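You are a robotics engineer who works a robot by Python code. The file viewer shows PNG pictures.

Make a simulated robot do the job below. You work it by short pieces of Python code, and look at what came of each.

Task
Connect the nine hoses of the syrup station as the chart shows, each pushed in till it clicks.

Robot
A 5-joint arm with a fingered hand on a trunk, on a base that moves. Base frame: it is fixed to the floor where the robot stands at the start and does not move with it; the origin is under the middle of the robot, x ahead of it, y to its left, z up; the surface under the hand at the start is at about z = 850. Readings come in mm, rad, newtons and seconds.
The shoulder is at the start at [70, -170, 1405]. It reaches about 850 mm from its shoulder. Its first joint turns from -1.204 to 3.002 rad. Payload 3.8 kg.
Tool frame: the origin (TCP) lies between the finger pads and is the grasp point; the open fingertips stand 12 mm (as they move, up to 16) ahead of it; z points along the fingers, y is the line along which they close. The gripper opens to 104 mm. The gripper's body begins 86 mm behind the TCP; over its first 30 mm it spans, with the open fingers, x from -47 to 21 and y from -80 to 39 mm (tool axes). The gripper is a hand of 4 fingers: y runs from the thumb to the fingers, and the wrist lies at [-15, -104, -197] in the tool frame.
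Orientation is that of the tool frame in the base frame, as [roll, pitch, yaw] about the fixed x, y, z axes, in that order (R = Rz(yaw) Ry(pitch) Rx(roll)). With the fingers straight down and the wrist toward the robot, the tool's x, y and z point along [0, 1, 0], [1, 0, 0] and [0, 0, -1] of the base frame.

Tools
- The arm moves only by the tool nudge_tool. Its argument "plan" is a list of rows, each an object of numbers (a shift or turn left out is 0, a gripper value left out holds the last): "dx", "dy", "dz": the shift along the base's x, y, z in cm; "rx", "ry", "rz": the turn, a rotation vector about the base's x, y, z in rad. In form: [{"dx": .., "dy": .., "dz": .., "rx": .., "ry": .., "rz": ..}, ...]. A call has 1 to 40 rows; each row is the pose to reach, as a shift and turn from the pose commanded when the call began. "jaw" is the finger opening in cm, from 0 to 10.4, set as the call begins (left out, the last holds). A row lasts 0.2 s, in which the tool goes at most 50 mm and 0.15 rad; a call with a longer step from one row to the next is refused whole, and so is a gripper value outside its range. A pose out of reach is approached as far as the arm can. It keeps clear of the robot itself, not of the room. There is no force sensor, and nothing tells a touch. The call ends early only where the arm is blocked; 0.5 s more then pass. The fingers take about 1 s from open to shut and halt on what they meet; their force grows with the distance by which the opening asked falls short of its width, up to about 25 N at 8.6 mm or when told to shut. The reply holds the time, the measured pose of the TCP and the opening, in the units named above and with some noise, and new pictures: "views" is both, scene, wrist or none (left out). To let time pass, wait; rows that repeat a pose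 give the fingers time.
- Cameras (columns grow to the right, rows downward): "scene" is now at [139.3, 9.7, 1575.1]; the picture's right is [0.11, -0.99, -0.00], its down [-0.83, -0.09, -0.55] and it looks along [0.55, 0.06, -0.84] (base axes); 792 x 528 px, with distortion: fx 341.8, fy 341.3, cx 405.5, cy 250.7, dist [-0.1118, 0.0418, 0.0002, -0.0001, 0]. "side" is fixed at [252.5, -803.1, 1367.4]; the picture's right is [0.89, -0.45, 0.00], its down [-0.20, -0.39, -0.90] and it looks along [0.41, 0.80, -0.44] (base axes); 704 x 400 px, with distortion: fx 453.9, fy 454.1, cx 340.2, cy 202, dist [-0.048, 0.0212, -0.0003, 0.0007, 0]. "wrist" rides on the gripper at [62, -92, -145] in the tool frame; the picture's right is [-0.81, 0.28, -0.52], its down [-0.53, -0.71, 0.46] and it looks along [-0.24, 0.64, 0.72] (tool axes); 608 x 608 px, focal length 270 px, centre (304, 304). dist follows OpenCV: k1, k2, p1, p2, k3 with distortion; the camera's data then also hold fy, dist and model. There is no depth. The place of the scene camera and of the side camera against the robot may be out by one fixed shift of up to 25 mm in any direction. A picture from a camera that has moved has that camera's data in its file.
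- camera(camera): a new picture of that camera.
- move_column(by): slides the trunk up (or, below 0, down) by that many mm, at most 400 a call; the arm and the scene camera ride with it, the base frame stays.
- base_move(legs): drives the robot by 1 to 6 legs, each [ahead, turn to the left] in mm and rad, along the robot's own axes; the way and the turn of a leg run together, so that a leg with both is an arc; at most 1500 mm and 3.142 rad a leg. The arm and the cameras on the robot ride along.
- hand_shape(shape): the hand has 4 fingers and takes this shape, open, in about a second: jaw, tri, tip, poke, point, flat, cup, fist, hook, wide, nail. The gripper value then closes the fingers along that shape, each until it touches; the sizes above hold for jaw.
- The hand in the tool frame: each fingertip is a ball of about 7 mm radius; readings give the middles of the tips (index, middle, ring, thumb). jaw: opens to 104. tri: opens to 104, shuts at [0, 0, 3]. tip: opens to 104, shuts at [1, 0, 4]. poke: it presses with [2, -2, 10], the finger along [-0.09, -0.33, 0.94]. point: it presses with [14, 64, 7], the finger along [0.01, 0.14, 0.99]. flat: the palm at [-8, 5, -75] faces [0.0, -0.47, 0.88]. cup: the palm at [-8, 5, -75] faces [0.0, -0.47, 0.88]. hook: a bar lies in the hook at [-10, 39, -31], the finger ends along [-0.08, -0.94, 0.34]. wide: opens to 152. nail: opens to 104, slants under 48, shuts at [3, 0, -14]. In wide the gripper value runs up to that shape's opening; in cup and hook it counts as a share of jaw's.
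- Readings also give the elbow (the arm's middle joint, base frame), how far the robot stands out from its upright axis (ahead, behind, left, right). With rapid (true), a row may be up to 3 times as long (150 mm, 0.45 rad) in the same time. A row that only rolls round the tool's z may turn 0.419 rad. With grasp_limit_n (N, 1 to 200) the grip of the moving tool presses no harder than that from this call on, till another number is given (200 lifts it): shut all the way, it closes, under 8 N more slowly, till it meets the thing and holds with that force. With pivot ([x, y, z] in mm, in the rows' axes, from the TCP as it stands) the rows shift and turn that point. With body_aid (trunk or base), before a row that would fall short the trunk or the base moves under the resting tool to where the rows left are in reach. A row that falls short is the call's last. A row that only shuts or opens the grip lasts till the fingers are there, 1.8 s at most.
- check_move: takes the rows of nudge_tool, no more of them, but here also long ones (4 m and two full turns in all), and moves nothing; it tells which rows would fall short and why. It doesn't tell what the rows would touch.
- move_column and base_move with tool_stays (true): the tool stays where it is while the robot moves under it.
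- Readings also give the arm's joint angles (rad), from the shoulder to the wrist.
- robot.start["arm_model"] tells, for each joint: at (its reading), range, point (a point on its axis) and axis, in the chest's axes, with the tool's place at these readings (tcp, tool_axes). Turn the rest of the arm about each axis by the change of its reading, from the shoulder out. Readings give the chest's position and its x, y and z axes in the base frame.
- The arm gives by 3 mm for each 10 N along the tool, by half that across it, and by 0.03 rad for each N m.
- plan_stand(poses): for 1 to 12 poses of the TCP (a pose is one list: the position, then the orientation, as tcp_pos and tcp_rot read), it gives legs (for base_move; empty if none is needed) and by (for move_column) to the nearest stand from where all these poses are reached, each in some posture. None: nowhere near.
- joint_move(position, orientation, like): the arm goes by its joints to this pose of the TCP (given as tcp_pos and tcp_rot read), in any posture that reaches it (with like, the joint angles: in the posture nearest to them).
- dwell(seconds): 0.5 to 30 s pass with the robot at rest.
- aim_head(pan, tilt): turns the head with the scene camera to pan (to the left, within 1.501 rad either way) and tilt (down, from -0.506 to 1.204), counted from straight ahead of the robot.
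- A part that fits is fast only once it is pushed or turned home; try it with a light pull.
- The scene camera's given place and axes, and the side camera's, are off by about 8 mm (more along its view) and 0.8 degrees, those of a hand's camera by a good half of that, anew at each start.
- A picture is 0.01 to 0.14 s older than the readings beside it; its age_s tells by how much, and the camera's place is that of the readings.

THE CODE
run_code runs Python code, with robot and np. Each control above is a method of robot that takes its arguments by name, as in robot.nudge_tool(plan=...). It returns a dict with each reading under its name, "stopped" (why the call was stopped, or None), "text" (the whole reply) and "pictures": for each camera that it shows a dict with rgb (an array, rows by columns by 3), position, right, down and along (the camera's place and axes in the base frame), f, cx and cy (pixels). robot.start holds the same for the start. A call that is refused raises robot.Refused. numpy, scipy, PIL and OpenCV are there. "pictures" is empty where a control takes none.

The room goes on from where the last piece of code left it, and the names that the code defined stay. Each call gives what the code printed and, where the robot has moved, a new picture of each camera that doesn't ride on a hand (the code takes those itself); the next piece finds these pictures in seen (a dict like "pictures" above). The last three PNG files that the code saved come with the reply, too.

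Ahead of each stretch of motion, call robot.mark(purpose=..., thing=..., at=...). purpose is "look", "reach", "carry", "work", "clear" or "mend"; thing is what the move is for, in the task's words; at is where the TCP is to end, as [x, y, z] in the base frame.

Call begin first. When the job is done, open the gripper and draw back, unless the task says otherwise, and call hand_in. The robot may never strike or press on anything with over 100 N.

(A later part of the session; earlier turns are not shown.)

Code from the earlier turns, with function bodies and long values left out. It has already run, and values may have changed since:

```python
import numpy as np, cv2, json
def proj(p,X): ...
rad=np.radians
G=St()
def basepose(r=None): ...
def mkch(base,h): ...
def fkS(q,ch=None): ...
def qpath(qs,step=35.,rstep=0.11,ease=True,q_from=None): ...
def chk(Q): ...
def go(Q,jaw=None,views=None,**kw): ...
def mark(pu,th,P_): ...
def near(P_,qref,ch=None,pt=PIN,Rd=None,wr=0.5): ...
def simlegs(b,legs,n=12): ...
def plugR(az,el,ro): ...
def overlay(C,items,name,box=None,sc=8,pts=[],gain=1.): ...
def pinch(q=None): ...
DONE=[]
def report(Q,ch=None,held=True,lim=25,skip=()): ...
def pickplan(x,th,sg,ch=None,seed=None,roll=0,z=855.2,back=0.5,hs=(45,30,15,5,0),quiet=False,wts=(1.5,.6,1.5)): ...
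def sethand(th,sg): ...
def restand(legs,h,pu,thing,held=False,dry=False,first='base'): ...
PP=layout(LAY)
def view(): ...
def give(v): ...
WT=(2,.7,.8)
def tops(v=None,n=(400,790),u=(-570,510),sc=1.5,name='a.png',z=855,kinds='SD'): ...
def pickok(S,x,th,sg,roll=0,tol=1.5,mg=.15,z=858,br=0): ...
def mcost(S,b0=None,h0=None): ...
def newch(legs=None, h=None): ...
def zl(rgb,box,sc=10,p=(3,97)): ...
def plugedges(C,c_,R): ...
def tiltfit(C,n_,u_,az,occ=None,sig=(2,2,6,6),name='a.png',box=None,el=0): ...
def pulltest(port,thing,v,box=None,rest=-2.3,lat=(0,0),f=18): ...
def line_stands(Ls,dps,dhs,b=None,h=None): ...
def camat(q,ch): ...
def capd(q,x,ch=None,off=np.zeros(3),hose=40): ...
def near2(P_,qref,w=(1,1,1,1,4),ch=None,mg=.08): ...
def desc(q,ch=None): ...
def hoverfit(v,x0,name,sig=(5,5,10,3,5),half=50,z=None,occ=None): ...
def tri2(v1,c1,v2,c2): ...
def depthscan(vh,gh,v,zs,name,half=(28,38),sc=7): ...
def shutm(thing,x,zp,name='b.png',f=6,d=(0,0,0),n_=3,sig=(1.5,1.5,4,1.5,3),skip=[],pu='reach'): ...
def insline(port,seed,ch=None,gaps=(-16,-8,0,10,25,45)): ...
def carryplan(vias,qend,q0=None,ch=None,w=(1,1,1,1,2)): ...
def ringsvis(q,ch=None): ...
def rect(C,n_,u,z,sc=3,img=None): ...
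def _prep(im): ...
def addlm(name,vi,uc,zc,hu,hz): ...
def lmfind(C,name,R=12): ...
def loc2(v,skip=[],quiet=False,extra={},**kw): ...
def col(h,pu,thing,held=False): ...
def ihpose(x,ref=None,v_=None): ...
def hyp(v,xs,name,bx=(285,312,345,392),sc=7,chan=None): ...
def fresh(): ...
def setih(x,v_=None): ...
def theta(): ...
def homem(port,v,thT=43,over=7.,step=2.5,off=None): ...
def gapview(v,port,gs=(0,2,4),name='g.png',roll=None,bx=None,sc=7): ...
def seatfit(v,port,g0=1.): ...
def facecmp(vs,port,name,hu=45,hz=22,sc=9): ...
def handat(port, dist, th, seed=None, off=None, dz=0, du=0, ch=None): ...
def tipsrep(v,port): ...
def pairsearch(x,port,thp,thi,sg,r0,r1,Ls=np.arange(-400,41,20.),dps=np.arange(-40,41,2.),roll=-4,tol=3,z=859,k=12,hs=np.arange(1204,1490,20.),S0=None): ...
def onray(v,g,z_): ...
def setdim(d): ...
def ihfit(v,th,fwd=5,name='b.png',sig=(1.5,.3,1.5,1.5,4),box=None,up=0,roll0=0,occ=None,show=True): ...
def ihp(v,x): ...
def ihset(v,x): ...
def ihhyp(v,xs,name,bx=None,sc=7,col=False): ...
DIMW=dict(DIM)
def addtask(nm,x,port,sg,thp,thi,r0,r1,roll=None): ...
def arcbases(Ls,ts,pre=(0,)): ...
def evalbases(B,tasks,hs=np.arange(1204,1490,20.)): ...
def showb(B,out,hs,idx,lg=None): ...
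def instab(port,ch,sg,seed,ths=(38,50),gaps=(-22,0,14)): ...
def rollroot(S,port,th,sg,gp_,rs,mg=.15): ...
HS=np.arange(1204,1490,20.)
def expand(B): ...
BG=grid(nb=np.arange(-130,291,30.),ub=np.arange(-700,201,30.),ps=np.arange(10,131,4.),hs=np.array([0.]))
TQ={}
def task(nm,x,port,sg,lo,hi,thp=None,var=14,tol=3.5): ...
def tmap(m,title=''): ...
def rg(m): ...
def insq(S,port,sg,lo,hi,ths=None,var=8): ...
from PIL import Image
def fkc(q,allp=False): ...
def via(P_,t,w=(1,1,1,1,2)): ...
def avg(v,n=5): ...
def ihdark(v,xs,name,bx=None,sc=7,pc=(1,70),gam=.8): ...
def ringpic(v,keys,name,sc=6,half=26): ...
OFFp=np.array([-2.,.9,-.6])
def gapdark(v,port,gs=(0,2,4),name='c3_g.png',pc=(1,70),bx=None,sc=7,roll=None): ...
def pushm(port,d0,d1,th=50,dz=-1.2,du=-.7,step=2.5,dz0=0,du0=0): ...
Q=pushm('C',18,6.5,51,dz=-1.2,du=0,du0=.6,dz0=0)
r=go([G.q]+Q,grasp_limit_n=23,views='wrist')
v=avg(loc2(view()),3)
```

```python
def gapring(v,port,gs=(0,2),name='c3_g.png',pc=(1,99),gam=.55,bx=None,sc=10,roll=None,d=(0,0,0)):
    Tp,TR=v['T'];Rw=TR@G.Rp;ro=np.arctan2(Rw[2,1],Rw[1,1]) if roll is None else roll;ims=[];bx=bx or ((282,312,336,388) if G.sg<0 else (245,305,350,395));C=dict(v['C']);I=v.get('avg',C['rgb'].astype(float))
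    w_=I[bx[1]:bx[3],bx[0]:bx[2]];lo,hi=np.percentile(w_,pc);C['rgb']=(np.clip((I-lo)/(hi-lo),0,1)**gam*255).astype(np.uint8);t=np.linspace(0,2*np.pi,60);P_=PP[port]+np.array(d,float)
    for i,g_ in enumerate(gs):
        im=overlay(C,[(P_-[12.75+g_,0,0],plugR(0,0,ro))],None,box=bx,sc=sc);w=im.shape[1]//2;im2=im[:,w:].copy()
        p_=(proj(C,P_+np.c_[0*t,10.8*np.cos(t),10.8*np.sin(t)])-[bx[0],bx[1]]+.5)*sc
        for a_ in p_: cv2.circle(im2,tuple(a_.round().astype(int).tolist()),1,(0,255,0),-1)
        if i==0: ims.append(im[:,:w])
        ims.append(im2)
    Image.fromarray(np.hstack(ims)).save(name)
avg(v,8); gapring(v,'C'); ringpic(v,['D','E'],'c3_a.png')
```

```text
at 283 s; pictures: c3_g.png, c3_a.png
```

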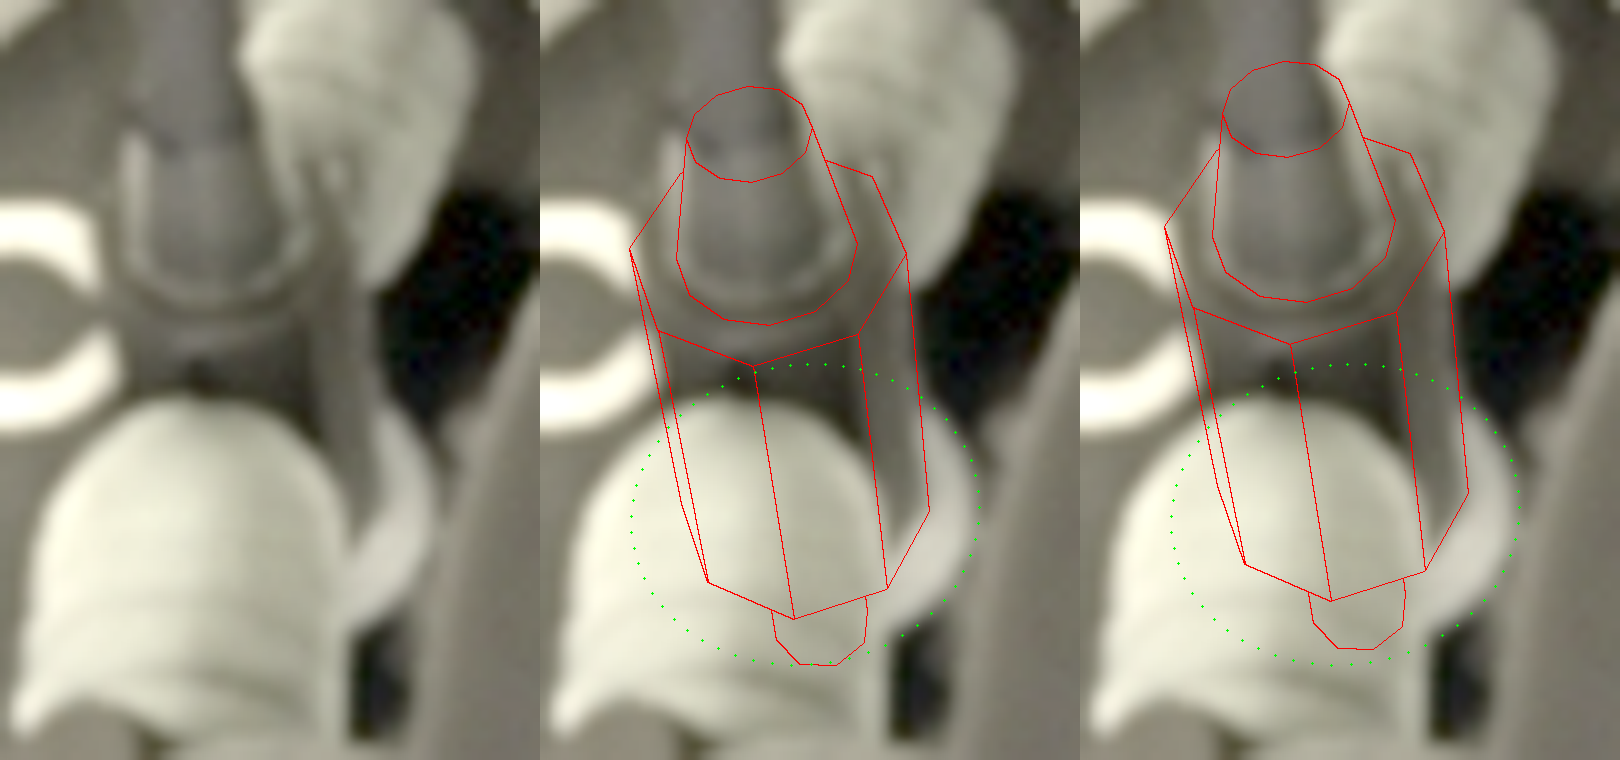

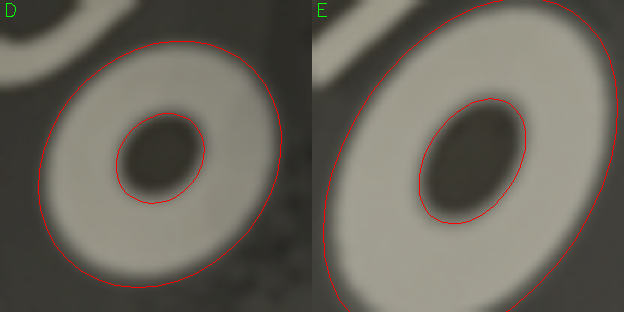

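```python
v1=v;Q=pushm('C',6.5,21.5,51,dz0=-1.2,du0=0,dz=-.5,du=0,step=5)
mark('work','black hose of PUMP 2 OUT in port C: light pull',fkS(Q[-1])[0]);r=go(Q,grasp_limit_n=18,views='wrist');v=avg(loc2(view()),5)
gapring(v,'C');print(give(v)[0],r['fingertips'])
```

```text
t 284.3 stop None pinch [ 732.5 -196.2  895.5] err [2.9 1.8 0.1] [-0.38  0.21  0.47] gap 10.4 dq [-0.011  0.01   0.005  0.003  0.005] base [ -13.3 -199.5] 76.66 1404.8
marks 3in 3out 4in 4out E p4a p4m lD lE maxres 0.87 d [ 0.1 -0.8  1.  -0.5 -1.  -1.5] pinch [ 731.6 -196.1  896.2] off [2.1 1.9 0.8]
[[ 2.95  1.72  0.1 ]
 [ 0.48  0.2   2.11]
 [ 1.16  3.71 -0.43]] [[2.5, 12.0, -12.9], [-8.0, -2.0, -59.2], [-24.6, -3.6, -65.2], [2.8, -14.4, -15.1]]
at 284 s; pictures: scene, side, c3_g.png
```

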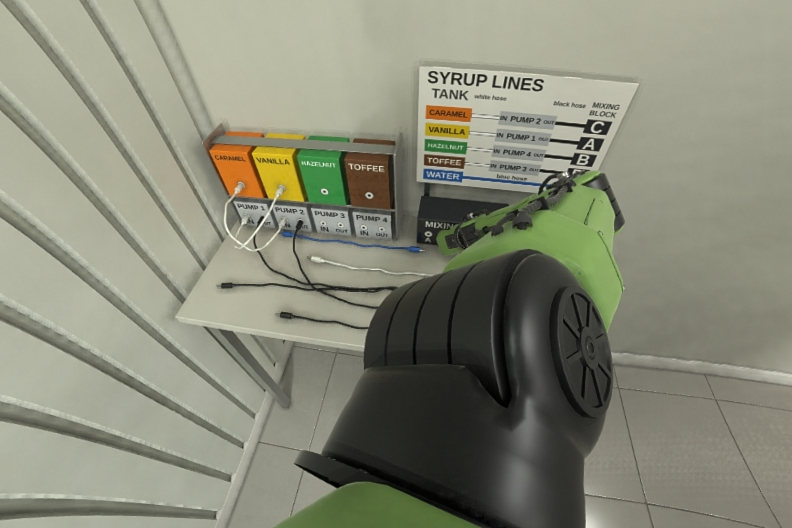

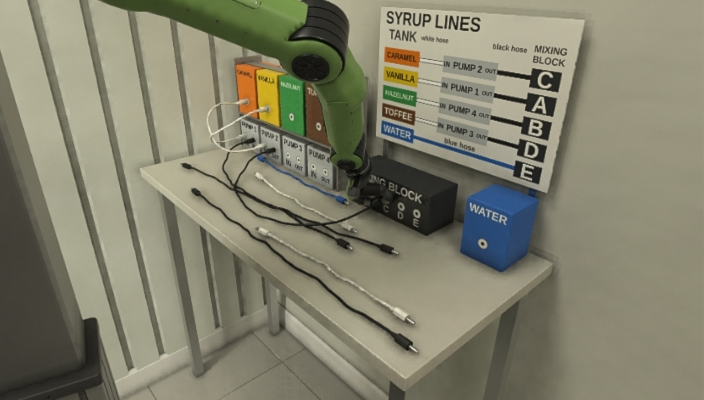

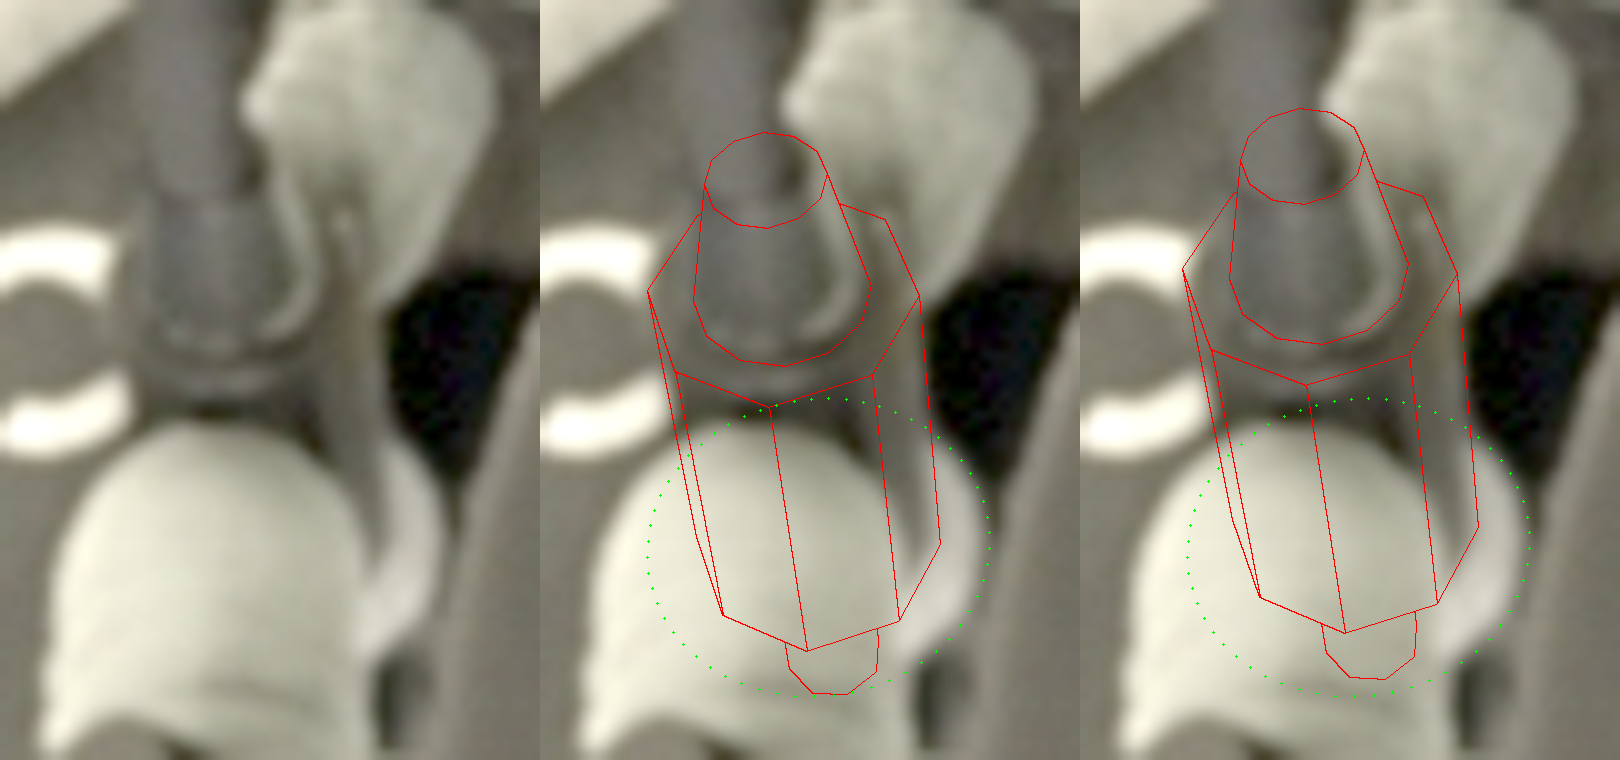

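```python
DONE.append('C');tops(None,name='c3_t.png',kinds='SD',sc=1.45)
```

```text
at 284 s; pictures: c3_t.png
```

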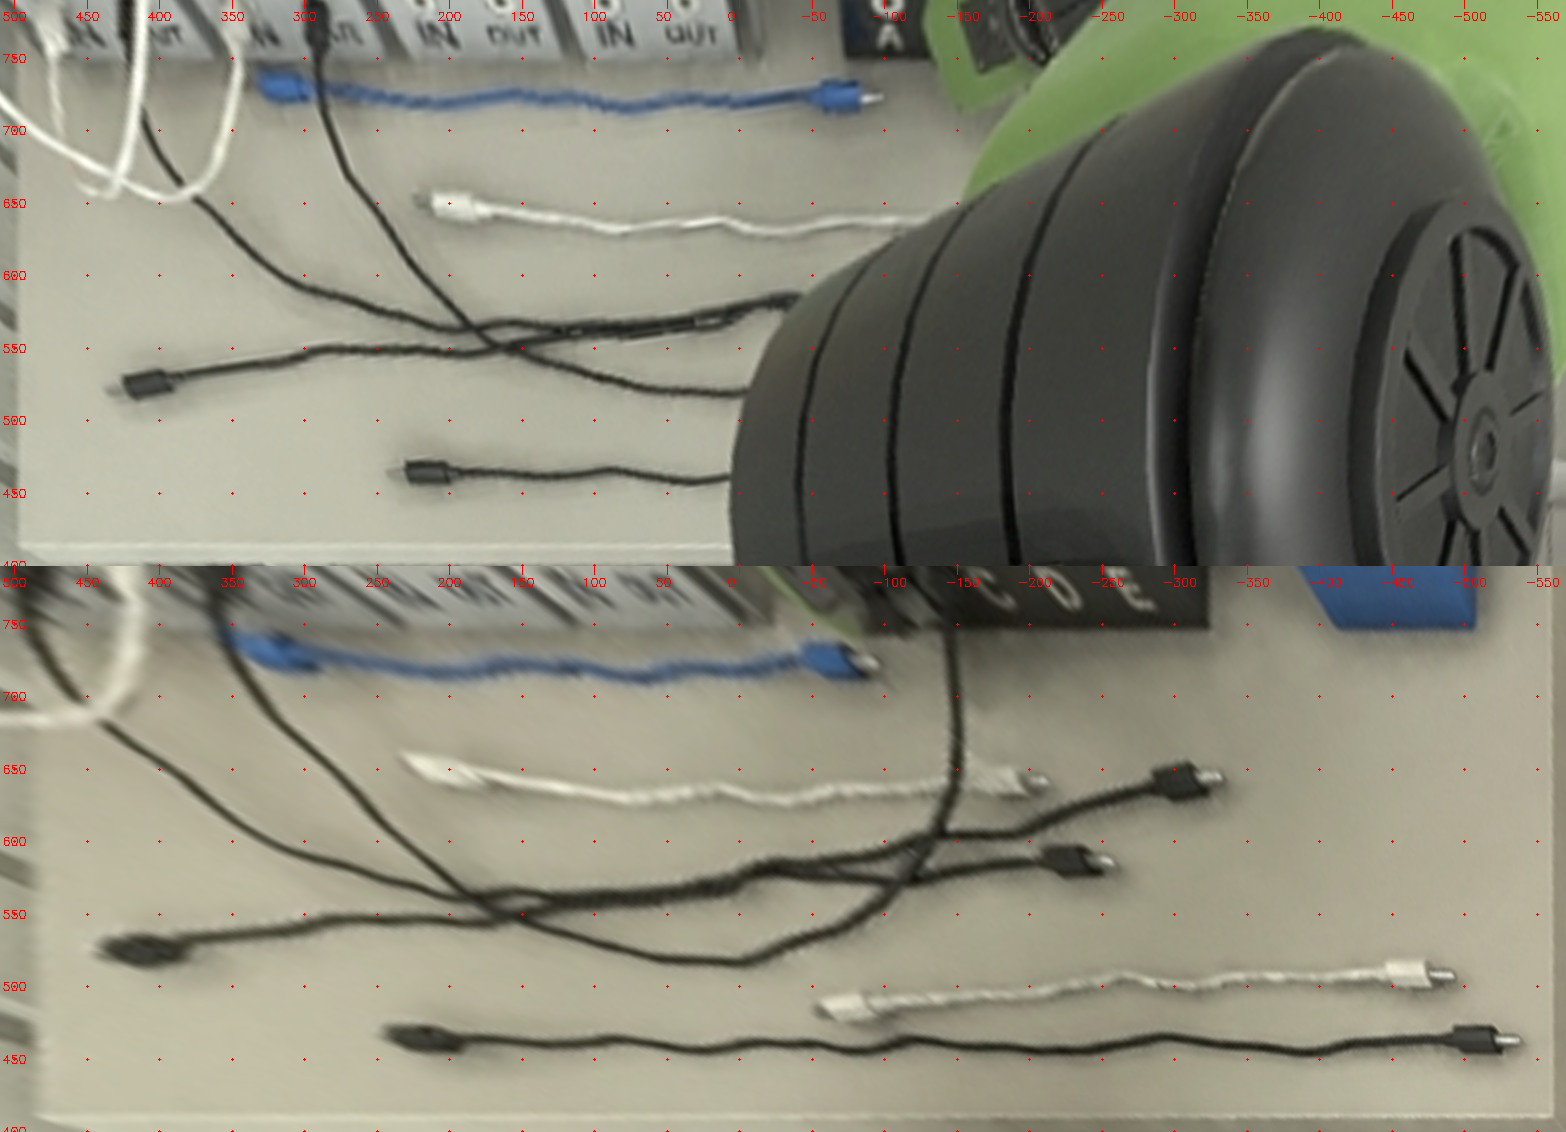

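```python
import time;t0=time.time()
print(BG.shape,HS)
task('W1L',(648,196,83),'3in',1,30,50);task('K3L',(525,408,98),'3out',1,27,50);task('W4L',(486,-78,95),'4in',1,27,50)
print(time.time()-t0)
for nm in('W1L','K3L','W4L'):
    a,c=TQ[nm];tmap(a.any(1)&c.any(1),nm)
```

```text
(14415, 4) [1204. 1224. 1244. 1264. 1284. 1304. 1324. 1344. 1364. 1384. 1404. 1424. 1444. 1464. 1484.]
8.143801927566528
W1L cols n= [-130, -70, -10, 50, 110, 170, 230, 290]
  200    .       .     34- 50  22- 46  26- 38  30- 30    .       .   
  140    .     30- 50  30- 50  30- 46  34- 42  38- 38    .       .   
   80  42- 42  38- 58  38- 54  38- 46  42- 42    .       .       .   
   20  50- 62  46- 62  42- 50  46- 46    .       .       .       .   
  -40    .     54- 66  54- 62    .       .       .       .       .   
 -100    .     58- 70  62- 62    .       .       .       .       .   
K3L cols n= [-130, -70, -10, 50, 110, 170, 230, 290]
  200  38- 42  18- 46  22- 46  22- 26    .       .       .       .   
  140  46- 50  46- 50  54- 54    .       .       .       .       .   
   80  54- 54  54- 54    .       .       .       .       .       .   
   20  58- 62  58- 58    .       .       .       .       .       .   
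  -40  70- 66  66- 66    .       .       .       .       .       .   
 -160    .     82- 82    .       .       .       .       .       .   
W4L cols n= [-130, -70, -10, 50, 110, 170, 230, 290]
  200  34- 38  30- 38  26- 38  14- 38  10- 34  10- 30  10- 26  18- 26
  140  38- 42  26- 42  26- 42  18- 38  18- 34  18- 30  22- 26  26- 26
   80  42- 50  34- 46  30- 42  22- 38  26- 34  30- 30  30- 30    .   
   20  50- 54  38- 50  34- 42  30- 38  34- 34  34- 34    .       .   
  -40  54- 54  42- 50  38- 42  38- 38  38- 38    .       .       .   
 -100  58- 58  46- 50  42- 42  42- 42    .       .       .       .   
 -160    .     54- 54  50- 50    .       .       .       .       .   
 -220    .     62- 62  58- 58    .       .       .       .       .
at 284 s; pictures: none, as the robot has not moved
```

```python
def lst(names,m=None,k=25,order=None):
    ok=np.ones(len(BG),bool) if m is None else m.copy()
    for nm in names:
        for a_ in TQ[nm]:
            if a_ is not None: ok&=a_.any(1)
    idx=np.nonzero(ok)[0];c_=mcost(BG[idx]);print(len(idx),'bases')
    for i,cc in sorted(zip(idx,c_),key=lambda t:t[1])[:k]:
        print('n%4.0f u%5.0f psi%4.0f c%4.0f'%(BG[i,0],BG[i,1],np.degrees(BG[i,2]),cc),' | '.join('%s %s > %s'%(nm,rg(TQ[nm][0][i]) if TQ[nm][0] is not None else '',rg(TQ[nm][1][i]) if TQ[nm][1] is not None else '') for nm in (order or names)))
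lst(['W1L','K3L','W4L']); lst(['W1L','W4L'],order=['W1L','K3L','W4L'],k=14); lst(['W1L','K3L'],order=['W1L','K3L','W4L'],k=30)
```

```text
6 bases
n -10 u  170 psi  42 c1393 W1L 1444-1484 > 1284-1444 | K3L 1204-1284 > 1344-1464 | W4L 1464-1484 > 1444-1464
n -70 u   80 psi  50 c1420 W1L 1404-1464 > 1204-1324 | K3L 1204-1244 > 1224-1364 | W4L 1464-1484 > 1384-1384
n -40 u  140 psi  42 c1434 W1L 1444-1484 > 1244-1404 | K3L 1204-1224 > 1244-1424 | W4L 1424-1464 > 1384-1424
n -70 u  110 psi  46 c1462 W1L 1444-1464 > 1204-1344 | K3L 1204-1324 > 1224-1364 | W4L 1424-1464 > 1364-1384
n-100 u   20 psi  54 c1483 W1L 1364-1424 > 1204-1244 | K3L 1204-1204 > 1204-1284 | W4L 1464-1484 > 1284-1304
n-100 u   50 psi  50 c1506 W1L 1404-1424 > 1204-1244 | K3L 1204-1244 > 1204-1284 | W4L 1424-1484 > 1264-1304
160 bases
n  50 u   50 psi  38 c1129 W1L 1204-1224 > 1264-1304 | K3L - > 1304-1484 | W4L 1444-1484 > 1324-1484
n  20 u   20 psi  42 c1132 W1L 1204-1244 > 1244-1364 | K3L - > 1284-1464 | W4L 1444-1484 > 1304-1484
n  80 u   80 psi  38 c1166 W1L 1204-1264 > 1284-1404 | K3L - > 1324-1484 | W4L 1484-1484 > 1324-1484
n  50 u   80 psi  38 c1167 W1L 1204-1324 > 1284-1444 | K3L - > 1304-1484 | W4L 1444-1484 > 1304-1484
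n  20 u   50 psi  42 c1176 W1L 1204-1324 > 1264-1444 | K3L - > 1284-1464 | W4L 1464-1484 > 1304-1484
n -10 u  -10 psi  46 c1178 W1L 1204-1264 > 1224-1384 | K3L - > 1244-1404 | W4L 1464-1484 > 1284-1444
n  50 u   80 psi  34 c1194 W1L 1204-1284 > 1264-1304 | K3L - > 1284-1484 | W4L 1404-1464 > 1304-1484
n  80 u  110 psi  38 c1195 W1L 1224-1344 > 1304-1484 | K3L - > 1324-1484 | W4L 1484-1484 > 1324-1484
n  20 u   50 psi  38 c1204 W1L 1204-1284 > 1244-1364 | K3L - > 1264-1464 | W4L 1404-1484 > 1284-1484
n -10 u  -10 psi  42 c1206 W1L 1204-1204 > 1204-1224 | K3L - > 1224-1404 | W4L 1384-1484 > 1264-1424
n -10 u   20 psi  46 c1210 W1L 1224-1344 > 1244-1384 | K3L - > 1264-1424 | W4L 1484-1484 > 1284-1464
n  50 u  110 psi  38 c1213 W1L 1264-1404 > 1284-1484 | K3L - > 1304-1484 | W4L 1464-1484 > 1304-1484
n  20 u   80 psi  42 c1217 W1L 1264-1404 > 1264-1464 | K3L - > 1304-1484 | W4L 1484-1484 > 1304-1484
n  80 u  110 psi  34 c1223 W1L 1204-1324 > 1284-1424 | K3L - > 1304-1484 | W4L 1444-1484 > 1324-1484
32 bases
n -10 u  110 psi  54 c1247 W1L 1344-1484 > 1404-1444 | K3L 1204-1204 > 1444-1464 | W4L - > -
n -40 u   50 psi  58 c1255 W1L 1344-1484 > 1344-1384 | K3L 1204-1204 > 1384-1404 | W4L - > -
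n  20 u  170 psi  50 c1273 W1L 1324-1484 > 1444-1484 | K3L 1204-1244 > 1484-1484 | W4L - > -
n -10 u  140 psi  54 c1278 W1L 1344-1484 > 1444-1444 | K3L 1204-1284 > 1464-1464 | W4L - > -
n -40 u   80 psi  54 c1303 W1L 1364-1484 > 1324-1404 | K3L 1204-1224 > 1364-1424 | W4L - > -
n -70 u  -40 psi  66 c1305 W1L 1344-1444 > 1204-1264 | K3L 1204-1204 > 1304-1304 | W4L - > -
n -10 u  140 psi  50 c1306 W1L 1364-1484 > 1384-1464 | K3L 1204-1244 > 1424-1464 | W4L - > -
n  20 u  200 psi  46 c1337 W1L 1364-1484 > 1444-1484 | K3L 1204-1324 > 1464-1484 | W4L - > -
n -10 u  170 psi  50 c1337 W1L 1384-1484 > 1444-1464 | K3L 1204-1344 > 1464-1464 | W4L - > -
n -70 u   20 psi  58 c1347 W1L 1364-1444 > 1204-1304 | K3L 1204-1204 > 1284-1344 | W4L - > -
n -70 u   50 psi  58 c1353 W1L 1384-1464 > 1284-1324 | K3L 1204-1284 > 1344-1364 | W4L - > -
n -40 u  110 psi  50 c1354 W1L 1384-1484 > 1284-1404 | K3L 1204-1264 > 1364-1424 | W4L - > -
n  20 u  200 psi  42 c1365 W1L 1404-1484 > 1364-1484 | K3L 1204-1304 > 1404-1484 | W4L 1484-1484 > -
n -10 u  170 psi  46 c1365 W1L 1404-1484 > 1364-1464 | K3L 1204-1324 > 1404-1464 | W4L 1484-1484 > -
n -40 u  140 psi  50 c1378 W1L 1424-1484 > 1364-1424 | K3L 1204-1364 > 1404-1424 | W4L 1484-1484 > -
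n -70 u   50 psi  54 c1381 W1L 1384-1464 > 1204-1324 | K3L 1204-1224 > 1244-1344 | W4L - > -
n -70 u   80 psi  54 c1392 W1L 1404-1464 > 1264-1344 | K3L 1204-1324 > 1344-1364 | W4L - > -
n -10 u  170 psi  42 c1393 W1L 1444-1484 > 1284-1444 | K3L 1204-1284 > 1344-1464 | W4L 1464-1484 > 1444-1464
n -10 u  200 psi  46 c1395 W1L 1444-1484 > 1424-1464 | K3L 1224-1484 > 1444-1484 | W4L 1484-1484 > -
n -40 u  140 psi  46 c1406 W1L 1444-1484 > 1264-1404 | K3L 1204-1324 > 1344-1424 | W4L 1464-1484 > -
n -70 u  110 psi  54 c1406 W1L 1444-1464 > 1344-1364 | K3L 1224-1404 > 1384-1384 | W4L - > -
n -70 u   80 psi  50 c1420 W1L 1404-1464 > 1204-1324 | K3L 1204-1244 > 1224-1364 | W4L 1464-1484 > 1384-1384
n-100 u   20 psi  62 c1428 W1L 1404-1424 > 1204-1244 | K3L 1204-1344 > 1284-1284 | W4L - > -
n -40 u  140 psi  42 c1434 W1L 1444-1484 > 1244-1404 | K3L 1204-1224 > 1244-1424 | W4L 1424-1464 > 1384-1424
n -70 u  110 psi  50 c1434 W1L 1444-1464 > 1224-1344 | K3L 1204-1384 > 1324-1364 | W4L 1464-1484 > -
n-100 u  -10 psi  62 c1442 W1L 1384-1424 > 1204-1204 | K3L 1204-1284 > 1204-1264 | W4L - > -
n-100 u   50 psi  58 c1450 W1L 1424-1424 > 1204-1264 | K3L 1204-1364 > 1284-1304 | W4L - > -
n-100 u   20 psi  58 c1455 W1L 1384-1424 > 1204-1224 | K3L 1204-1284 > 1204-1284 | W4L - > -
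n -70 u  110 psi  46 c1462 W1L 1444-1464 > 1204-1344 | K3L 1204-1324 > 1224-1364 | W4L 1424-1464 > 1364-1384
n-100 u   50 psi  54 c1478 W1L 1404-1424 > 1204-1244 | K3L 1204-1324 > 1204-1284 | W4L 1464-1484 > -
at 284 s; pictures: none, as the robot has not moved
```

```python
def fine(ns,us,ps,tasks,hs=np.arange(1204,1490,20.),var=12):
    B=np.array([[n_,u_,rad(p_),0] for n_ in ns for u_ in us for p_ in ps]);S_=np.repeat(B,len(hs),0);S_[:,3]=np.tile(hs,len(B));out={}
    for nm,(x,port,sg,lo,hi) in tasks.items():
        a=pickok(S_,np.array(x,float),44 if sg<0 else 28,sg,roll=-3 if sg<0 else 0,tol=3.5)[0].reshape(len(B),-1) if x is not None else None
        c=insq(S_,port,sg,lo,hi,var=var)[0].reshape(len(B),-1) if port else None;out[nm]=(a,c)
    return B,out
TS={'W1L':((648,196,83),'3in',1,30,50),'K3L':((525,408,98),'3out',1,27,50),'W4L':((486,-78,95),'4in',1,25,50)}
B,out=fine(np.arange(-80,61,10.),np.arange(60,201,10.),np.arange(34,56,2.),TS)
cnt=np.array([[a_.sum(1) for a_ in out[k]] for k in TS]).reshape(6,-1);sc_=cnt.min(0)*10+np.minimum(cnt,4).sum(0)*.5
for i in np.argsort(-sc_)[:22]:
    print('n%4.0f u%5.0f psi%4.0f'%(B[i,0],B[i,1],np.degrees(B[i,2])),' | '.join('%s %s > %s'%(k,rg(out[k][0][i]),rg(out[k][1][i])) for k in TS))
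```

```text
n -50 u  120 psi  46 W1L 1424-1484 > 1224-1384 | K3L 1204-1264 > 1264-1404 | W4L 1444-1484 > 1384-1424
n -60 u  110 psi  46 W1L 1424-1464 > 1224-1344 | K3L 1204-1264 > 1244-1384 | W4L 1444-1484 > 1344-1404
n -20 u  160 psi  42 W1L 1444-1484 > 1264-1424 | K3L 1204-1264 > 1304-1444 | W4L 1444-1484 > 1404-1464
n -80 u   80 psi  48 W1L 1404-1444 > 1204-1324 | K3L 1204-1244 > 1204-1324 | W4L 1444-1484 > 1304-1364
n -70 u  100 psi  48 W1L 1424-1464 > 1204-1344 | K3L 1204-1304 > 1224-1364 | W4L 1444-1484 > 1344-1384
n -70 u   90 psi  48 W1L 1404-1464 > 1204-1324 | K3L 1204-1244 > 1224-1364 | W4L 1444-1484 > 1344-1384
n -40 u  140 psi  44 W1L 1444-1484 > 1244-1404 | K3L 1204-1304 > 1284-1424 | W4L 1444-1484 > 1384-1424
n -80 u   70 psi  50 W1L 1404-1444 > 1204-1324 | K3L 1204-1244 > 1204-1324 | W4L 1444-1484 > 1324-1364
n -60 u  120 psi  44 W1L 1444-1464 > 1224-1364 | K3L 1204-1284 > 1224-1384 | W4L 1424-1464 > 1324-1404
n   0 u  180 psi  42 W1L 1424-1484 > 1304-1464 | K3L 1204-1284 > 1364-1464 | W4L 1464-1484 > 1444-1484
n -40 u  150 psi  42 W1L 1464-1484 > 1244-1404 | K3L 1204-1344 > 1264-1404 | W4L 1424-1464 > 1364-1424
n -70 u  100 psi  46 W1L 1424-1444 > 1204-1344 | K3L 1204-1264 > 1224-1344 | W4L 1424-1464 > 1324-1384
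n  20 u  200 psi  40 W1L 1424-1484 > 1324-1484 | K3L 1204-1284 > 1384-1484 | W4L 1464-1484 > 1444-1484
n   0 u  190 psi  40 W1L 1464-1484 > 1284-1464 | K3L 1204-1424 > 1344-1464 | W4L 1444-1484 > 1424-1484
n -30 u  150 psi  44 W1L 1444-1484 > 1264-1424 | K3L 1204-1304 > 1324-1424 | W4L 1464-1484 > 1404-1444
n -30 u  140 psi  46 W1L 1424-1484 > 1264-1424 | K3L 1204-1284 > 1344-1444 | W4L 1464-1484 > 1424-1444
n -40 u  140 psi  42 W1L 1444-1484 > 1244-1404 | K3L 1204-1224 > 1244-1424 | W4L 1424-1464 > 1364-1424
n -30 u  150 psi  42 W1L 1444-1484 > 1244-1424 | K3L 1204-1244 > 1264-1424 | W4L 1444-1464 > 1384-1444
n -20 u  160 psi  44 W1L 1424-1484 > 1284-1444 | K3L 1204-1304 > 1364-1444 | W4L 1464-1484 > 1424-1444
n -10 u  180 psi  40 W1L 1464-1484 > 1264-1444 | K3L 1204-1384 > 1324-1464 | W4L 1444-1464 > 1404-1464
n -80 u   90 psi  46 W1L 1424-1444 > 1204-1324 | K3L 1204-1244 > 1204-1344 | W4L 1424-1464 > 1264-1364
n -80 u   90 psi  48 W1L 1424-1444 > 1204-1304 | K3L 1204-1304 > 1204-1344 | W4L 1444-1484 > 1324-1364
at 284 s; pictures: none, as the robot has not moved
```

```python
def detail(b,tasks,hs=np.arange(1264,1490,20.)):
    S_=np.array([[b[0],b[1],rad(b[2]),h_] for h_ in hs]);print('base',b,'h',hs.astype(int))
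    for nm,(x,port,sg,lo,hi) in tasks.items():
        if x is not None:
            ok,q,res=pickok(S_,np.array(x,float),44 if sg<0 else 28,sg,roll=-3 if sg<0 else 0,tol=90);print(' ',nm,'pick',' '.join('%5.1f'%r_ if o else '    -' for r_,o in zip(res,ok)))
        if port:
            ok,R,qa=insq(S_,port,sg,-25,60,var=99);print(' ',nm,port,' '.join('%2.0f/%2.0f'%(r_[0],r_[3]) if not np.isnan(r_).any() else '    -' for r_ in R))
for b_ in [(-25,155,43),(0,180,42),(-45,130,45)]: detail(b_,TS)
from scipy.optimize import least_squares
def twoarc(bt,x0=None,b0=None):
    b0=basepose()[0] if b0 is None else b0;bt=np.array([bt[0],bt[1],rad(bt[2])])
    def f(p):
        e=simlegs(b0,[p[:2],p[2:]],n=1)[-1]-bt;return np.r_[e[:2],e[2]*500,.02*(p[0]-p[2]),2*p[1],2*p[3]]
    so=least_squares(f,x0 or [100,0,100,0]);return [so.x[:2].round(3).tolist(),so.x[2:].round(3).tolist()]
lg=twoarc((-25,155,43));print(lg,simlegs(basepose()[0],lg,n=4))
```

```text
base (-25, 155, 43) h [1264 1284 1304 1324 1344 1364 1384 1404 1424 1444 1464 1484]
  W1L pick -12.7 -11.2  -9.7  -8.4  -7.3  -6.2  -5.3  -4.4  -3.7  -3.1  -2.6  -2.2
  W1L 3in 32/26 32/26 33/27 33/28 34/28 35/29 36/30 37/30 38/31     -     -     -
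  K3L pick   3.1   3.4   3.6   3.8   3.9   4.1   4.2   4.4   4.5   4.6   4.6   4.7
  K3L 3out 26/20 26/21 27/21 28/22 29/23 30/24 31/24 32/25 33/26 35/27     -     -
  W4L pick     -     -     -     -     -     -  14.2  10.0   6.4   3.4   0.6  -2.1
  W4L 4in 18/12 19/13 19/14 21/15 22/16 23/17 24/18 25/19 27/20 29/21     -     -
base (0, 180, 42) h [1264 1284 1304 1324 1344 1364 1384 1404 1424 1444 1464 1484]
  W1L pick -12.1 -10.6  -9.2  -7.9  -6.8  -5.7  -4.8  -4.0  -3.4  -2.8  -2.3  -2.0
  W1L 3in     - 30/24 30/25 31/26 32/26 33/27 34/28 35/29 36/29 37/30 38/31     -
  K3L pick   3.1   3.3   3.5   3.7   3.9   4.0   4.1   4.2   4.3   4.4   4.5   4.5
  K3L 3out     -     - 24/19 25/20 26/21 27/21 28/22 30/23 31/24 32/26 33/27 35/28
  W4L pick     -     -     -     -     -     -     -  12.4   8.5   5.2   2.1  -0.9
  W4L 4in     -     - 17/11 18/12 19/13 20/14 22/15 23/17 24/18 26/19 27/21 29/22
base (-45, 130, 45) h [1264 1284 1304 1324 1344 1364 1384 1404 1424 1444 1464 1484]
  W1L pick -12.6 -11.1  -9.6  -8.3  -7.1  -6.0  -5.1  -4.2  -3.5  -2.8  -2.3  -2.1
  W1L 3in 33/27 33/27 34/28 35/28 35/29 36/30 37/31     -     -     -     -     -
  K3L pick   3.1   3.4   3.7   3.9   4.1   4.3   4.5   4.7   4.8   5.0   5.1   5.1
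  K3L 3out 27/21 28/22 28/22 29/23 30/24 31/25 32/25 34/26 35/28     -     -     -
  W4L pick     -     -     -     -     -     -  13.1   9.1   5.9   3.1   0.5  -1.9
  W4L 4in 19/14 20/14 21/15 22/16 23/17 24/18 26/19 27/20 29/21     -     -     -
[[197.516, 0.804], [180.48, -1.391]] [[ -13.27 -199.48    1.34]
 [  -6.77 -150.62    1.54]
 [ -10.15 -101.44    1.74]
 [ -23.29  -53.92    1.94]
 [ -45.64   -9.99    2.14]
 [ -63.01   31.41    1.79]
 [ -65.24   76.25    1.45]
 [ -52.05  119.16    1.1 ]
 [ -25.02  155.01    0.75]]
at 284 s; pictures: none, as the robot has not moved
```

```python
b0,h0=basepose();bt=np.array([-3,177,rad(42.3)]);hL=1444
def f_(p):
    e=simlegs(b0,[[70,p[0]],[p[1],0],[30,p[2]]],n=1)[-1]-bt;return np.r_[e[:2],e[2]*500]
p_=least_squares(f_,[.2,280,-.8]).x;legs=[[70,round(p_[0],3)],[round(p_[1]),0],[30,round(p_[2],3)]];print(legs)
chL=mkch(bt,hL);xW=np.array([648,196,83.])
ok,qq,res=pickok(np.array([[*bt,hL]]),xW,28,1,tol=9);print(qq,res)
sv=(G.c.copy(),G.Rp.copy(),G.tip.copy(),G.ax.copy(),G.sg);sethand(28,1)
qs=pickplan(xW,28,1,ch=chL,seed=qq[0],z=858.5,back=3.5,hs=(45,30,14,5,0),wts=WT)
for q in qs[:1]+qs[-1:]: print(desc(q,chL))
print('same q here',desc(qs[0]))
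for P_ in [(560,-160,1000),(580,-100,1000),(560,-60,1010)]:
    qT=near2(np.array(P_,float),G.q*.5+qs[0]*.5,w=(1,1,1,1,2));print(desc(qT));restand(legs,hL,'','',dry=qT);print('   ->',desc(qT,chL))
G.c,G.Rp,G.tip,G.ax,G.sg=sv
```

```text
[[70, np.float64(0.262)], [280, 0], [30, np.float64(-0.862)]]
[[ 0.03  0.47  1.09 -0.38  1.3 ]] [-2.77]
pick q [ 0.02  0.46  1.11 -0.43  1.31] err roll,pitch,yaw [-0.5 -1.4 -2.5] 0.05
q [-0.05  0.51  1.34 -0.58  1.36] pinch [648. 193. 903.] az 80 el -1 roll -4 cam [ 540.  215. 1047.] wrist [ 512.  128. 1051.] elbow [ 285.  -16. 1147.]
q [ 0.02  0.46  1.11 -0.43  1.31] pinch [648. 193. 858.] az 80 el -1 roll -2 cam [ 543.  214. 1004.] wrist [ 516.  126. 1008.] elbow [ 290.   12. 1140.]
same q here q [-0.05  0.51  1.34 -0.58  1.36] pinch [515. 181. 864.] az 114 el -1 roll -4 cam [ 414.  139. 1008.] wrist [ 440.   51. 1012.] elbow [ 333. -196. 1108.]
q [-0.88  1.2   2.07 -1.59  0.69] pinch [ 562. -159.  997.] az -126 el -61 roll 22 cam [ 389. -129. 1040.] wrist [ 406. -101. 1126.] elbow [ 458. -317. 1305.]
restand clear {} end [ -2.98 176.6 ] 42.3
   -> q [-0.88  1.2   2.07 -1.59  0.69] pinch [ 494. -114. 1036.] az -161 el -61 roll 22 cam [ 369.    8. 1079.] wrist [ 398.   22. 1165.] elbow [ 320. -186. 1344.]
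q [-0.79  1.23  2.02 -1.43  0.7 ] pinch [582. -99. 997.] az -135 el -66 roll 17 cam [ 409.  -91. 1048.] wrist [ 426.  -75. 1136.] elbow [ 465. -302. 1304.]
restand clear {} end [ -2.98 176.6 ] 42.3
   -> q [-0.79  1.23  2.02 -1.43  0.7 ] pinch [ 545.  -76. 1036.] az -170 el -66 roll 17 cam [ 406.   28. 1087.] wrist [ 430.   32. 1176.] elbow [ 334. -178. 1344.]
q [-0.75  1.25  2.1  -1.39  0.7 ] pinch [ 561.  -58. 1007.] az -144 el -68 roll 13 cam [ 391.  -71. 1065.] wrist [ 411.  -61. 1154.] elbow [ 469. -296. 1305.]
restand clear {'left': (30, 'ipip')} end [ -2.98 176.6 ] 42.3
   -> q [-0.75  1.25  2.1  -1.39  0.7 ] pinch [ 551.  -31. 1046.] az -178 el -68 roll 13 cam [ 404.   55. 1105.] wrist [ 426.   52. 1194.] elbow [ 340. -175. 1345.]
at 284 s; pictures: none, as the robot has not moved
```

```python
def release(fw=2.,up=(13,34),back=14):
    P0=pinch(G.q);p_,R=fkS(G.q);th=rad(theta());w_=R@np.array([G.sg*np.sin(th),0,-np.cos(th)]);w_[0]=0;w_/=np.linalg.norm(w_)
    qu=near(P0+[fw,0,0],G.q,wr=2);q1=near(P0+w_*up[0]+[0,0,1],qu,wr=2);q2=near(P0+w_*up[0]*1.2+[-back,0,up[1]-up[0]],q1,wr=2)
    return [qu,qu]+list(qpath([q1,q2],step=16,q_from=qu,ease=False))
Qa=release()
qT=near2(np.array([578,-108,1000.]),np.array([-.79,1.15,2.0,-1.4,1.0]),w=(1,1,1,1,3));print(desc(qT));restand(legs,hL,'','',dry=qT)
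vs=carryplan([(660,-165,970)],qT,q0=Qa[-1]);Qb=list(qpath(vs+[qT],q_from=Qa[-1],step=40,rstep=.125));print(len(Qb),chk(Qa+Qb));report(Qa+Qb,held=False,skip=['C'])
mark('clear','black hose of PUMP 2 OUT',fkS(qT)[0]);r=go(Qa+Qb,jaw=2.6,grasp_limit_n=200,views='wrist');vC=loc2(view())
restand(legs,hL,'reach','white hose for PUMP 3 IN');newch(legs=True,h=hL)
```

```text
q [-0.8   1.24  2.04 -1.52  1.  ] pinch [ 578. -108. 1000.] az -46 el 2 roll 6 cam [ 407.  -73. 1046.] wrist [ 422.  -77. 1137.] elbow [ 466. -303. 1306.]
restand clear {} end [ -2.98 176.6 ] 42.3
q [-0.99  1.35  1.73 -1.1   0.71] pinch [ 660. -165.  969.] az -25 el 12 roll 26 cam [ 487. -167. 1019.] wrist [ 501. -133. 1103.] elbow [ 479. -291. 1340.]
11 every row is in reach
clear block/rpip:7@1 block/rdip:8@0 block/ttip:9@0 block/tip2:10@0 block/itip:11@1 block/mdip:15@0 block/idip:15@1 block/mpip:16@1 block/imid:25@1 | margin 0.11
t 288.0 stop None pinch [ 575.  -108.2 1000.2] err [-3.1 -0.3  0.5] [-0.34  0.19  0.48] gap 25.9 dq [-0.006  0.003  0.014 -0.008 -0.005] base [ -13.3 -199.5] 76.66 1404.8
marks 3in 3out haz 4in 4out tof A B D E p3b p4a p4b p4m p4i p4o lB lC lD maxres 0.16 d [ 0.3  0.1  0.1 -0.7  0.1 -2.6] pinch [ 575.4 -107.  1000.3] off [-2.7  0.9  0.7]
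restand clear {} end [ -2.98 176.6 ] 42.3
t 294.1 stop None pinch [ 533.6  -81.9 1038.4] err [-51.3  22.   38.7] [ -0.34   0.28 -34.74] gap 25.9 dq [ 0.006 -0.009  0.007 -0.011 -0.017] base [ -13.3 -199.5] 76.66 1404.8
stand [ -3.2 178.1] 42.04 1442.9 raw [  -3.2  178.1 1442.9]
at 294 s; pictures: scene, side
```

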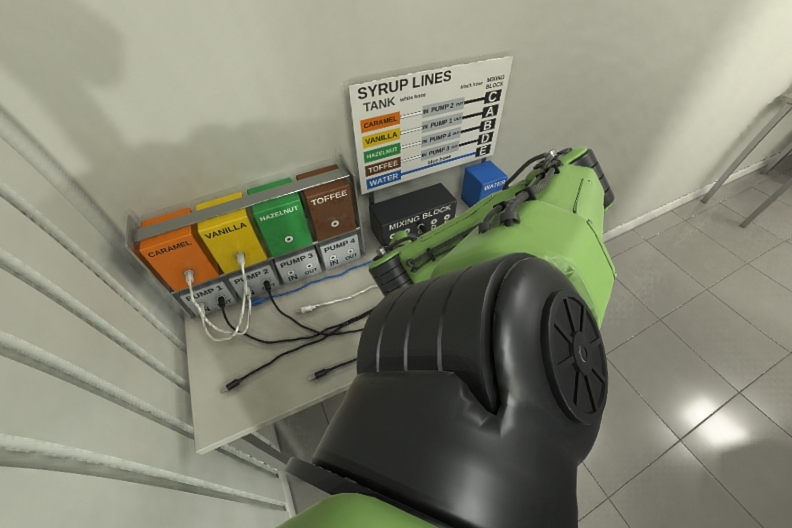

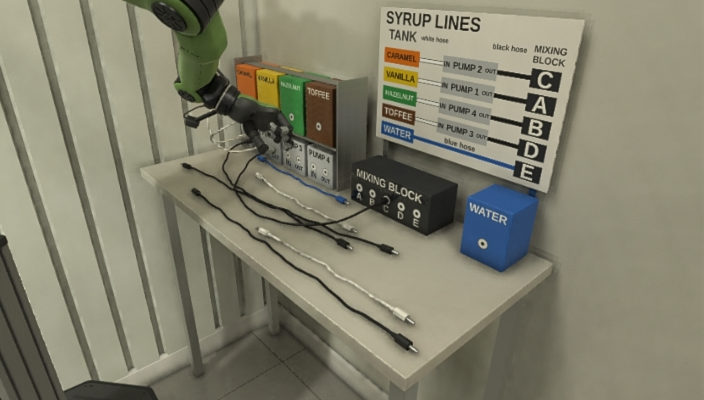

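```python
v=avg(fresh(),4);Image.fromarray(v['C']['rgb']).resize((1216,1216),Image.LANCZOS).save('c3_w.png')
def seatpic(v,port,name,gs=(0,2.5),half=26,sc=9,pc=(1,97),gam=.55,roll=0):
    uv=proj(v['C'],[PP[port]-[14,0,0]])[0].round().astype(int);gapring(v,port,gs,name,pc=pc,gam=gam,bx=(uv[0]-half,uv[1]-half,uv[0]+half,uv[1]+half),sc=sc,roll=roll)
seatpic(v,'C','c3_a.png');seatpic(vC,'C','c3_b.png')
```

```text
marks 4in 4out tof A B D E p4a p4b p4m p4i p4o m0 m1 maxres 0.18 d [ 0.1 -1.1  0.6 -1.4 -0.4 -0.7] pinch [ 534.2  -81.6 1038.3] off [-1.2  0.9  0.5]
at 294 s; pictures: c3_w.png, c3_a.png, c3_b.png
```

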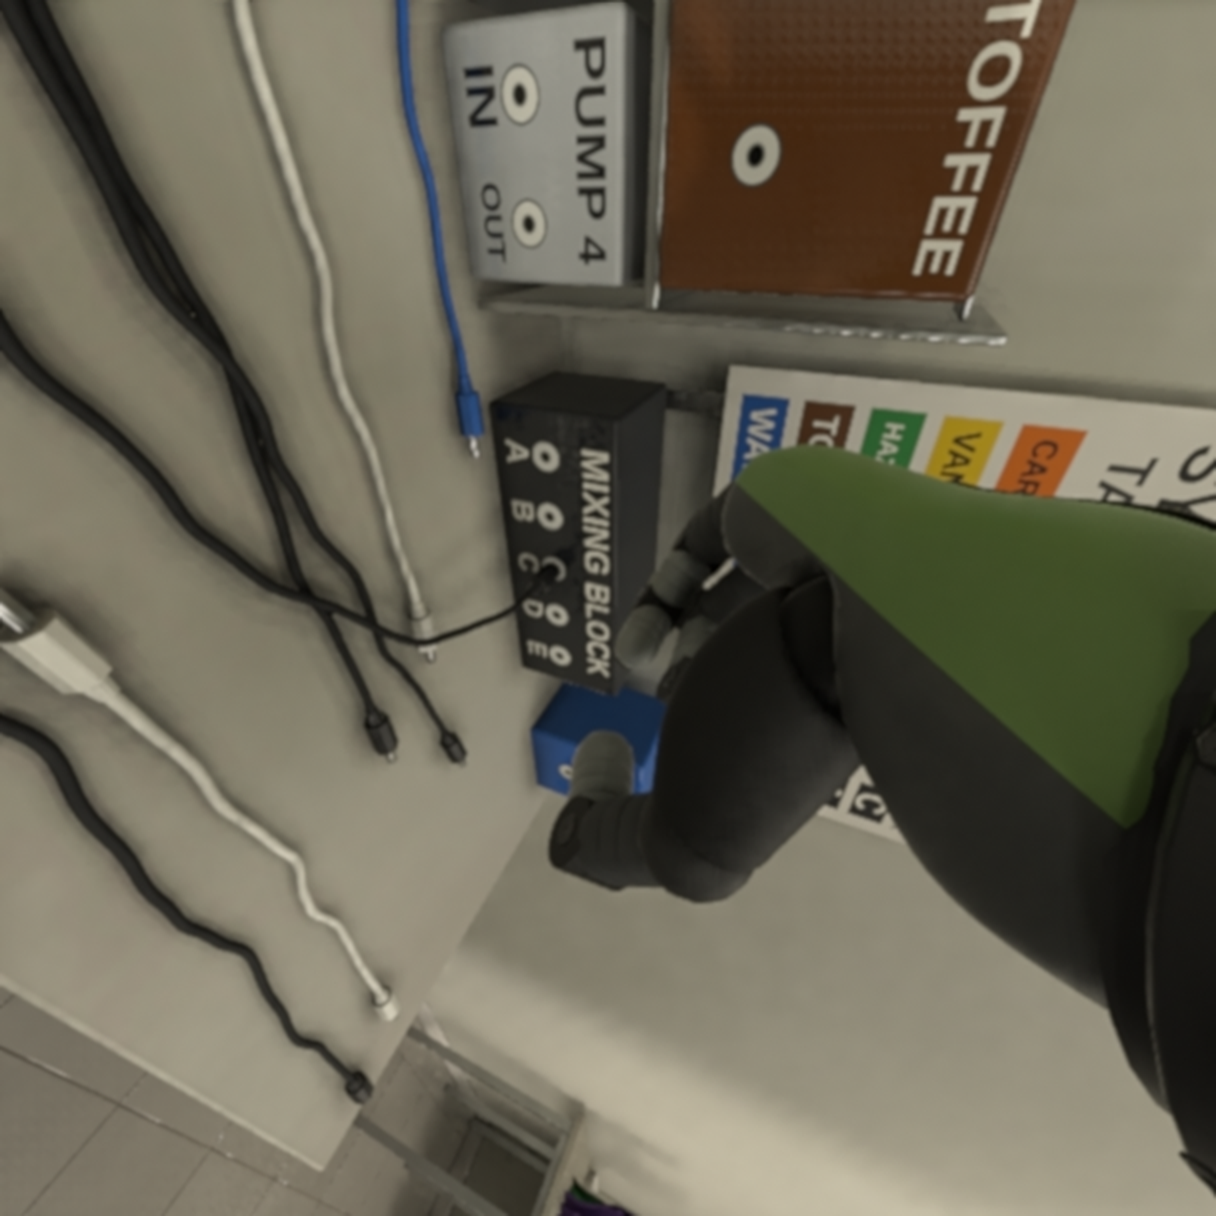

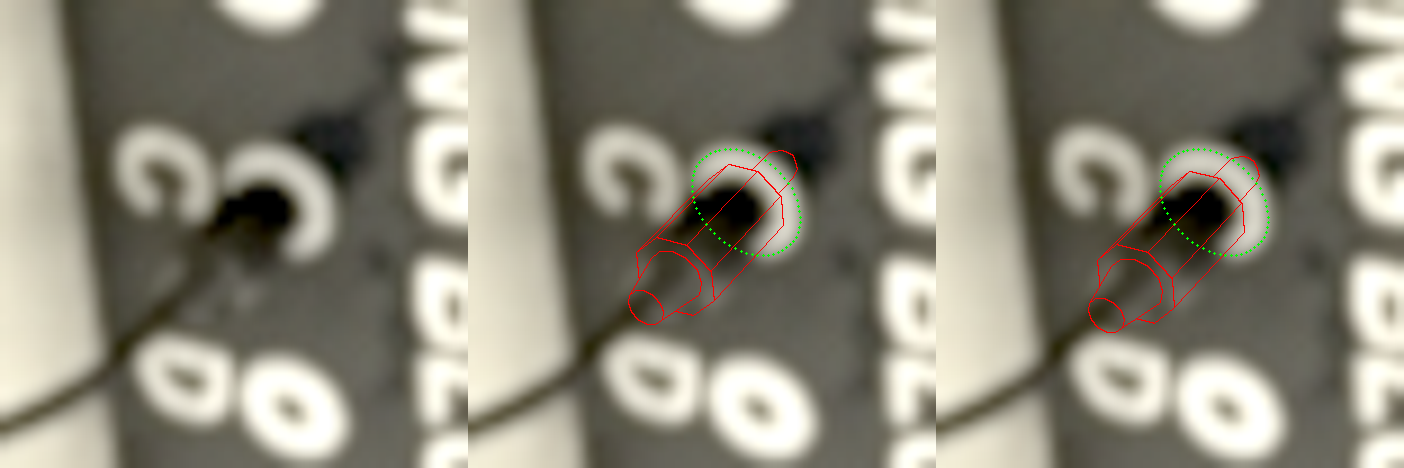

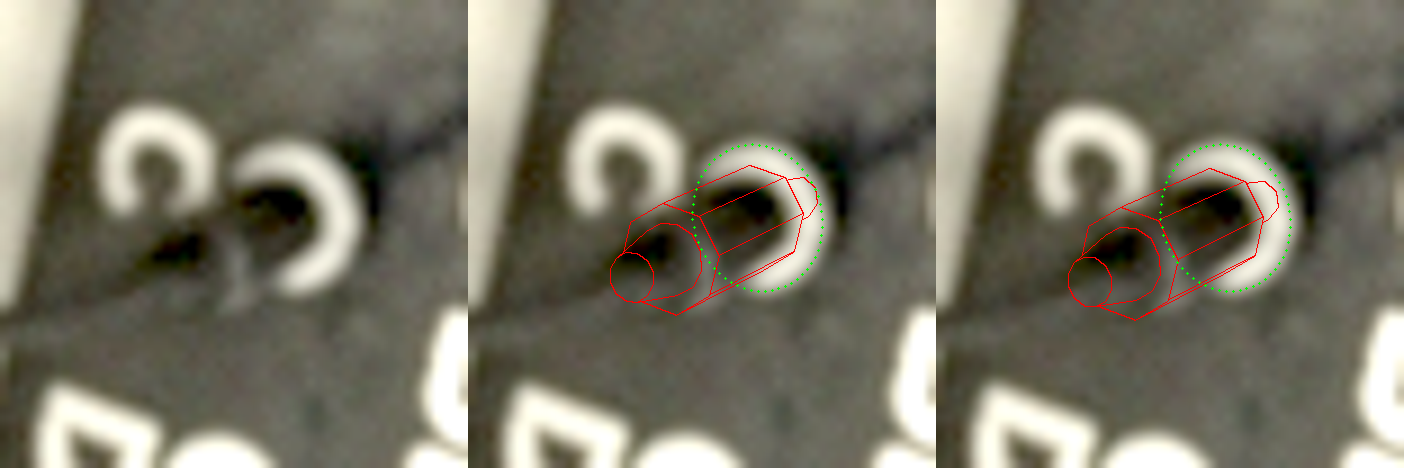

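```python
setdim(DIMW);G.th=28;sethand(28,1);off=np.array([-2,1,.3])
qs=pickplan(xW-[off[0],off[1],0],28,1,seed=np.array([.02,.46,1.11,-.43,1.31]),z=858.5,back=3.5,hs=(38,25,14,5,0),wts=WT)
vs=carryplan([(605,90,985)],qs[0]);Q=qpath(vs+[qs[0]],step=40,rstep=.125);print(len(Q),chk(Q));report(np.r_[Q,qs],held=False)
mark('reach','white hose for PUMP 3 IN',fkS(qs[-1])[0]);r=go(Q,jaw=2.8,views='wrist');v=avg(loc2(view()),2)
x,g=hoverfit(v,xW,'c3_a.png',half=45,sig=(4,5,6,.7,1),z=858.1);print(onray(v,g,858))
Image.fromarray(v['C']['rgb']).resize((1216,1216),Image.LANCZOS).save('c3_w.png')
```

```text
pick q [ 0.03  0.46  1.11 -0.43  1.31] err roll,pitch,yaw [-0.6 -1.5 -2.7] 0.06
q [-0.38  0.86  1.83 -0.99  1.2 ] pinch [605.  90. 985.] az 93 el -32 roll -9 cam [ 482.  155. 1099.] wrist [ 473.   78. 1148.] elbow [ 293. -129. 1227.]
14 every row is in reach
clear table/ttip:0@18 table/tip2:1@18 table/itip:2@18 table/idip:8@18 table/rpip:8@18 table/rdip:8@18 table/mdip:11@18 table/mpip:13@18 table/imid:19@18 | margin 0.37
t 297.4 stop None pinch [646.6 193.8 899.2] err [-3.   2.3  2.7] [-0.06  0.09  0.25] gap 28.5 dq [-0.006 -0.002  0.017 -0.011 -0.005] base [ -3.2 178.1] 42.04 1442.9
marks 3in haz tof p1b p2a p2b p2m p3a p3m p3i maxres 0.13 d [ 0.4 -0.2 -0.7 -0.5  0.3 -0.4] pinch [647.8 194.1 897.9] off [-1.8  2.6  1.4]
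table fit [646.3 190.1  90.6 858.6   0.    0.5] 131.1
[646.66 189.99 858.  ]
at 297 s; pictures: scene, side, c3_a.png, c3_w.png
```

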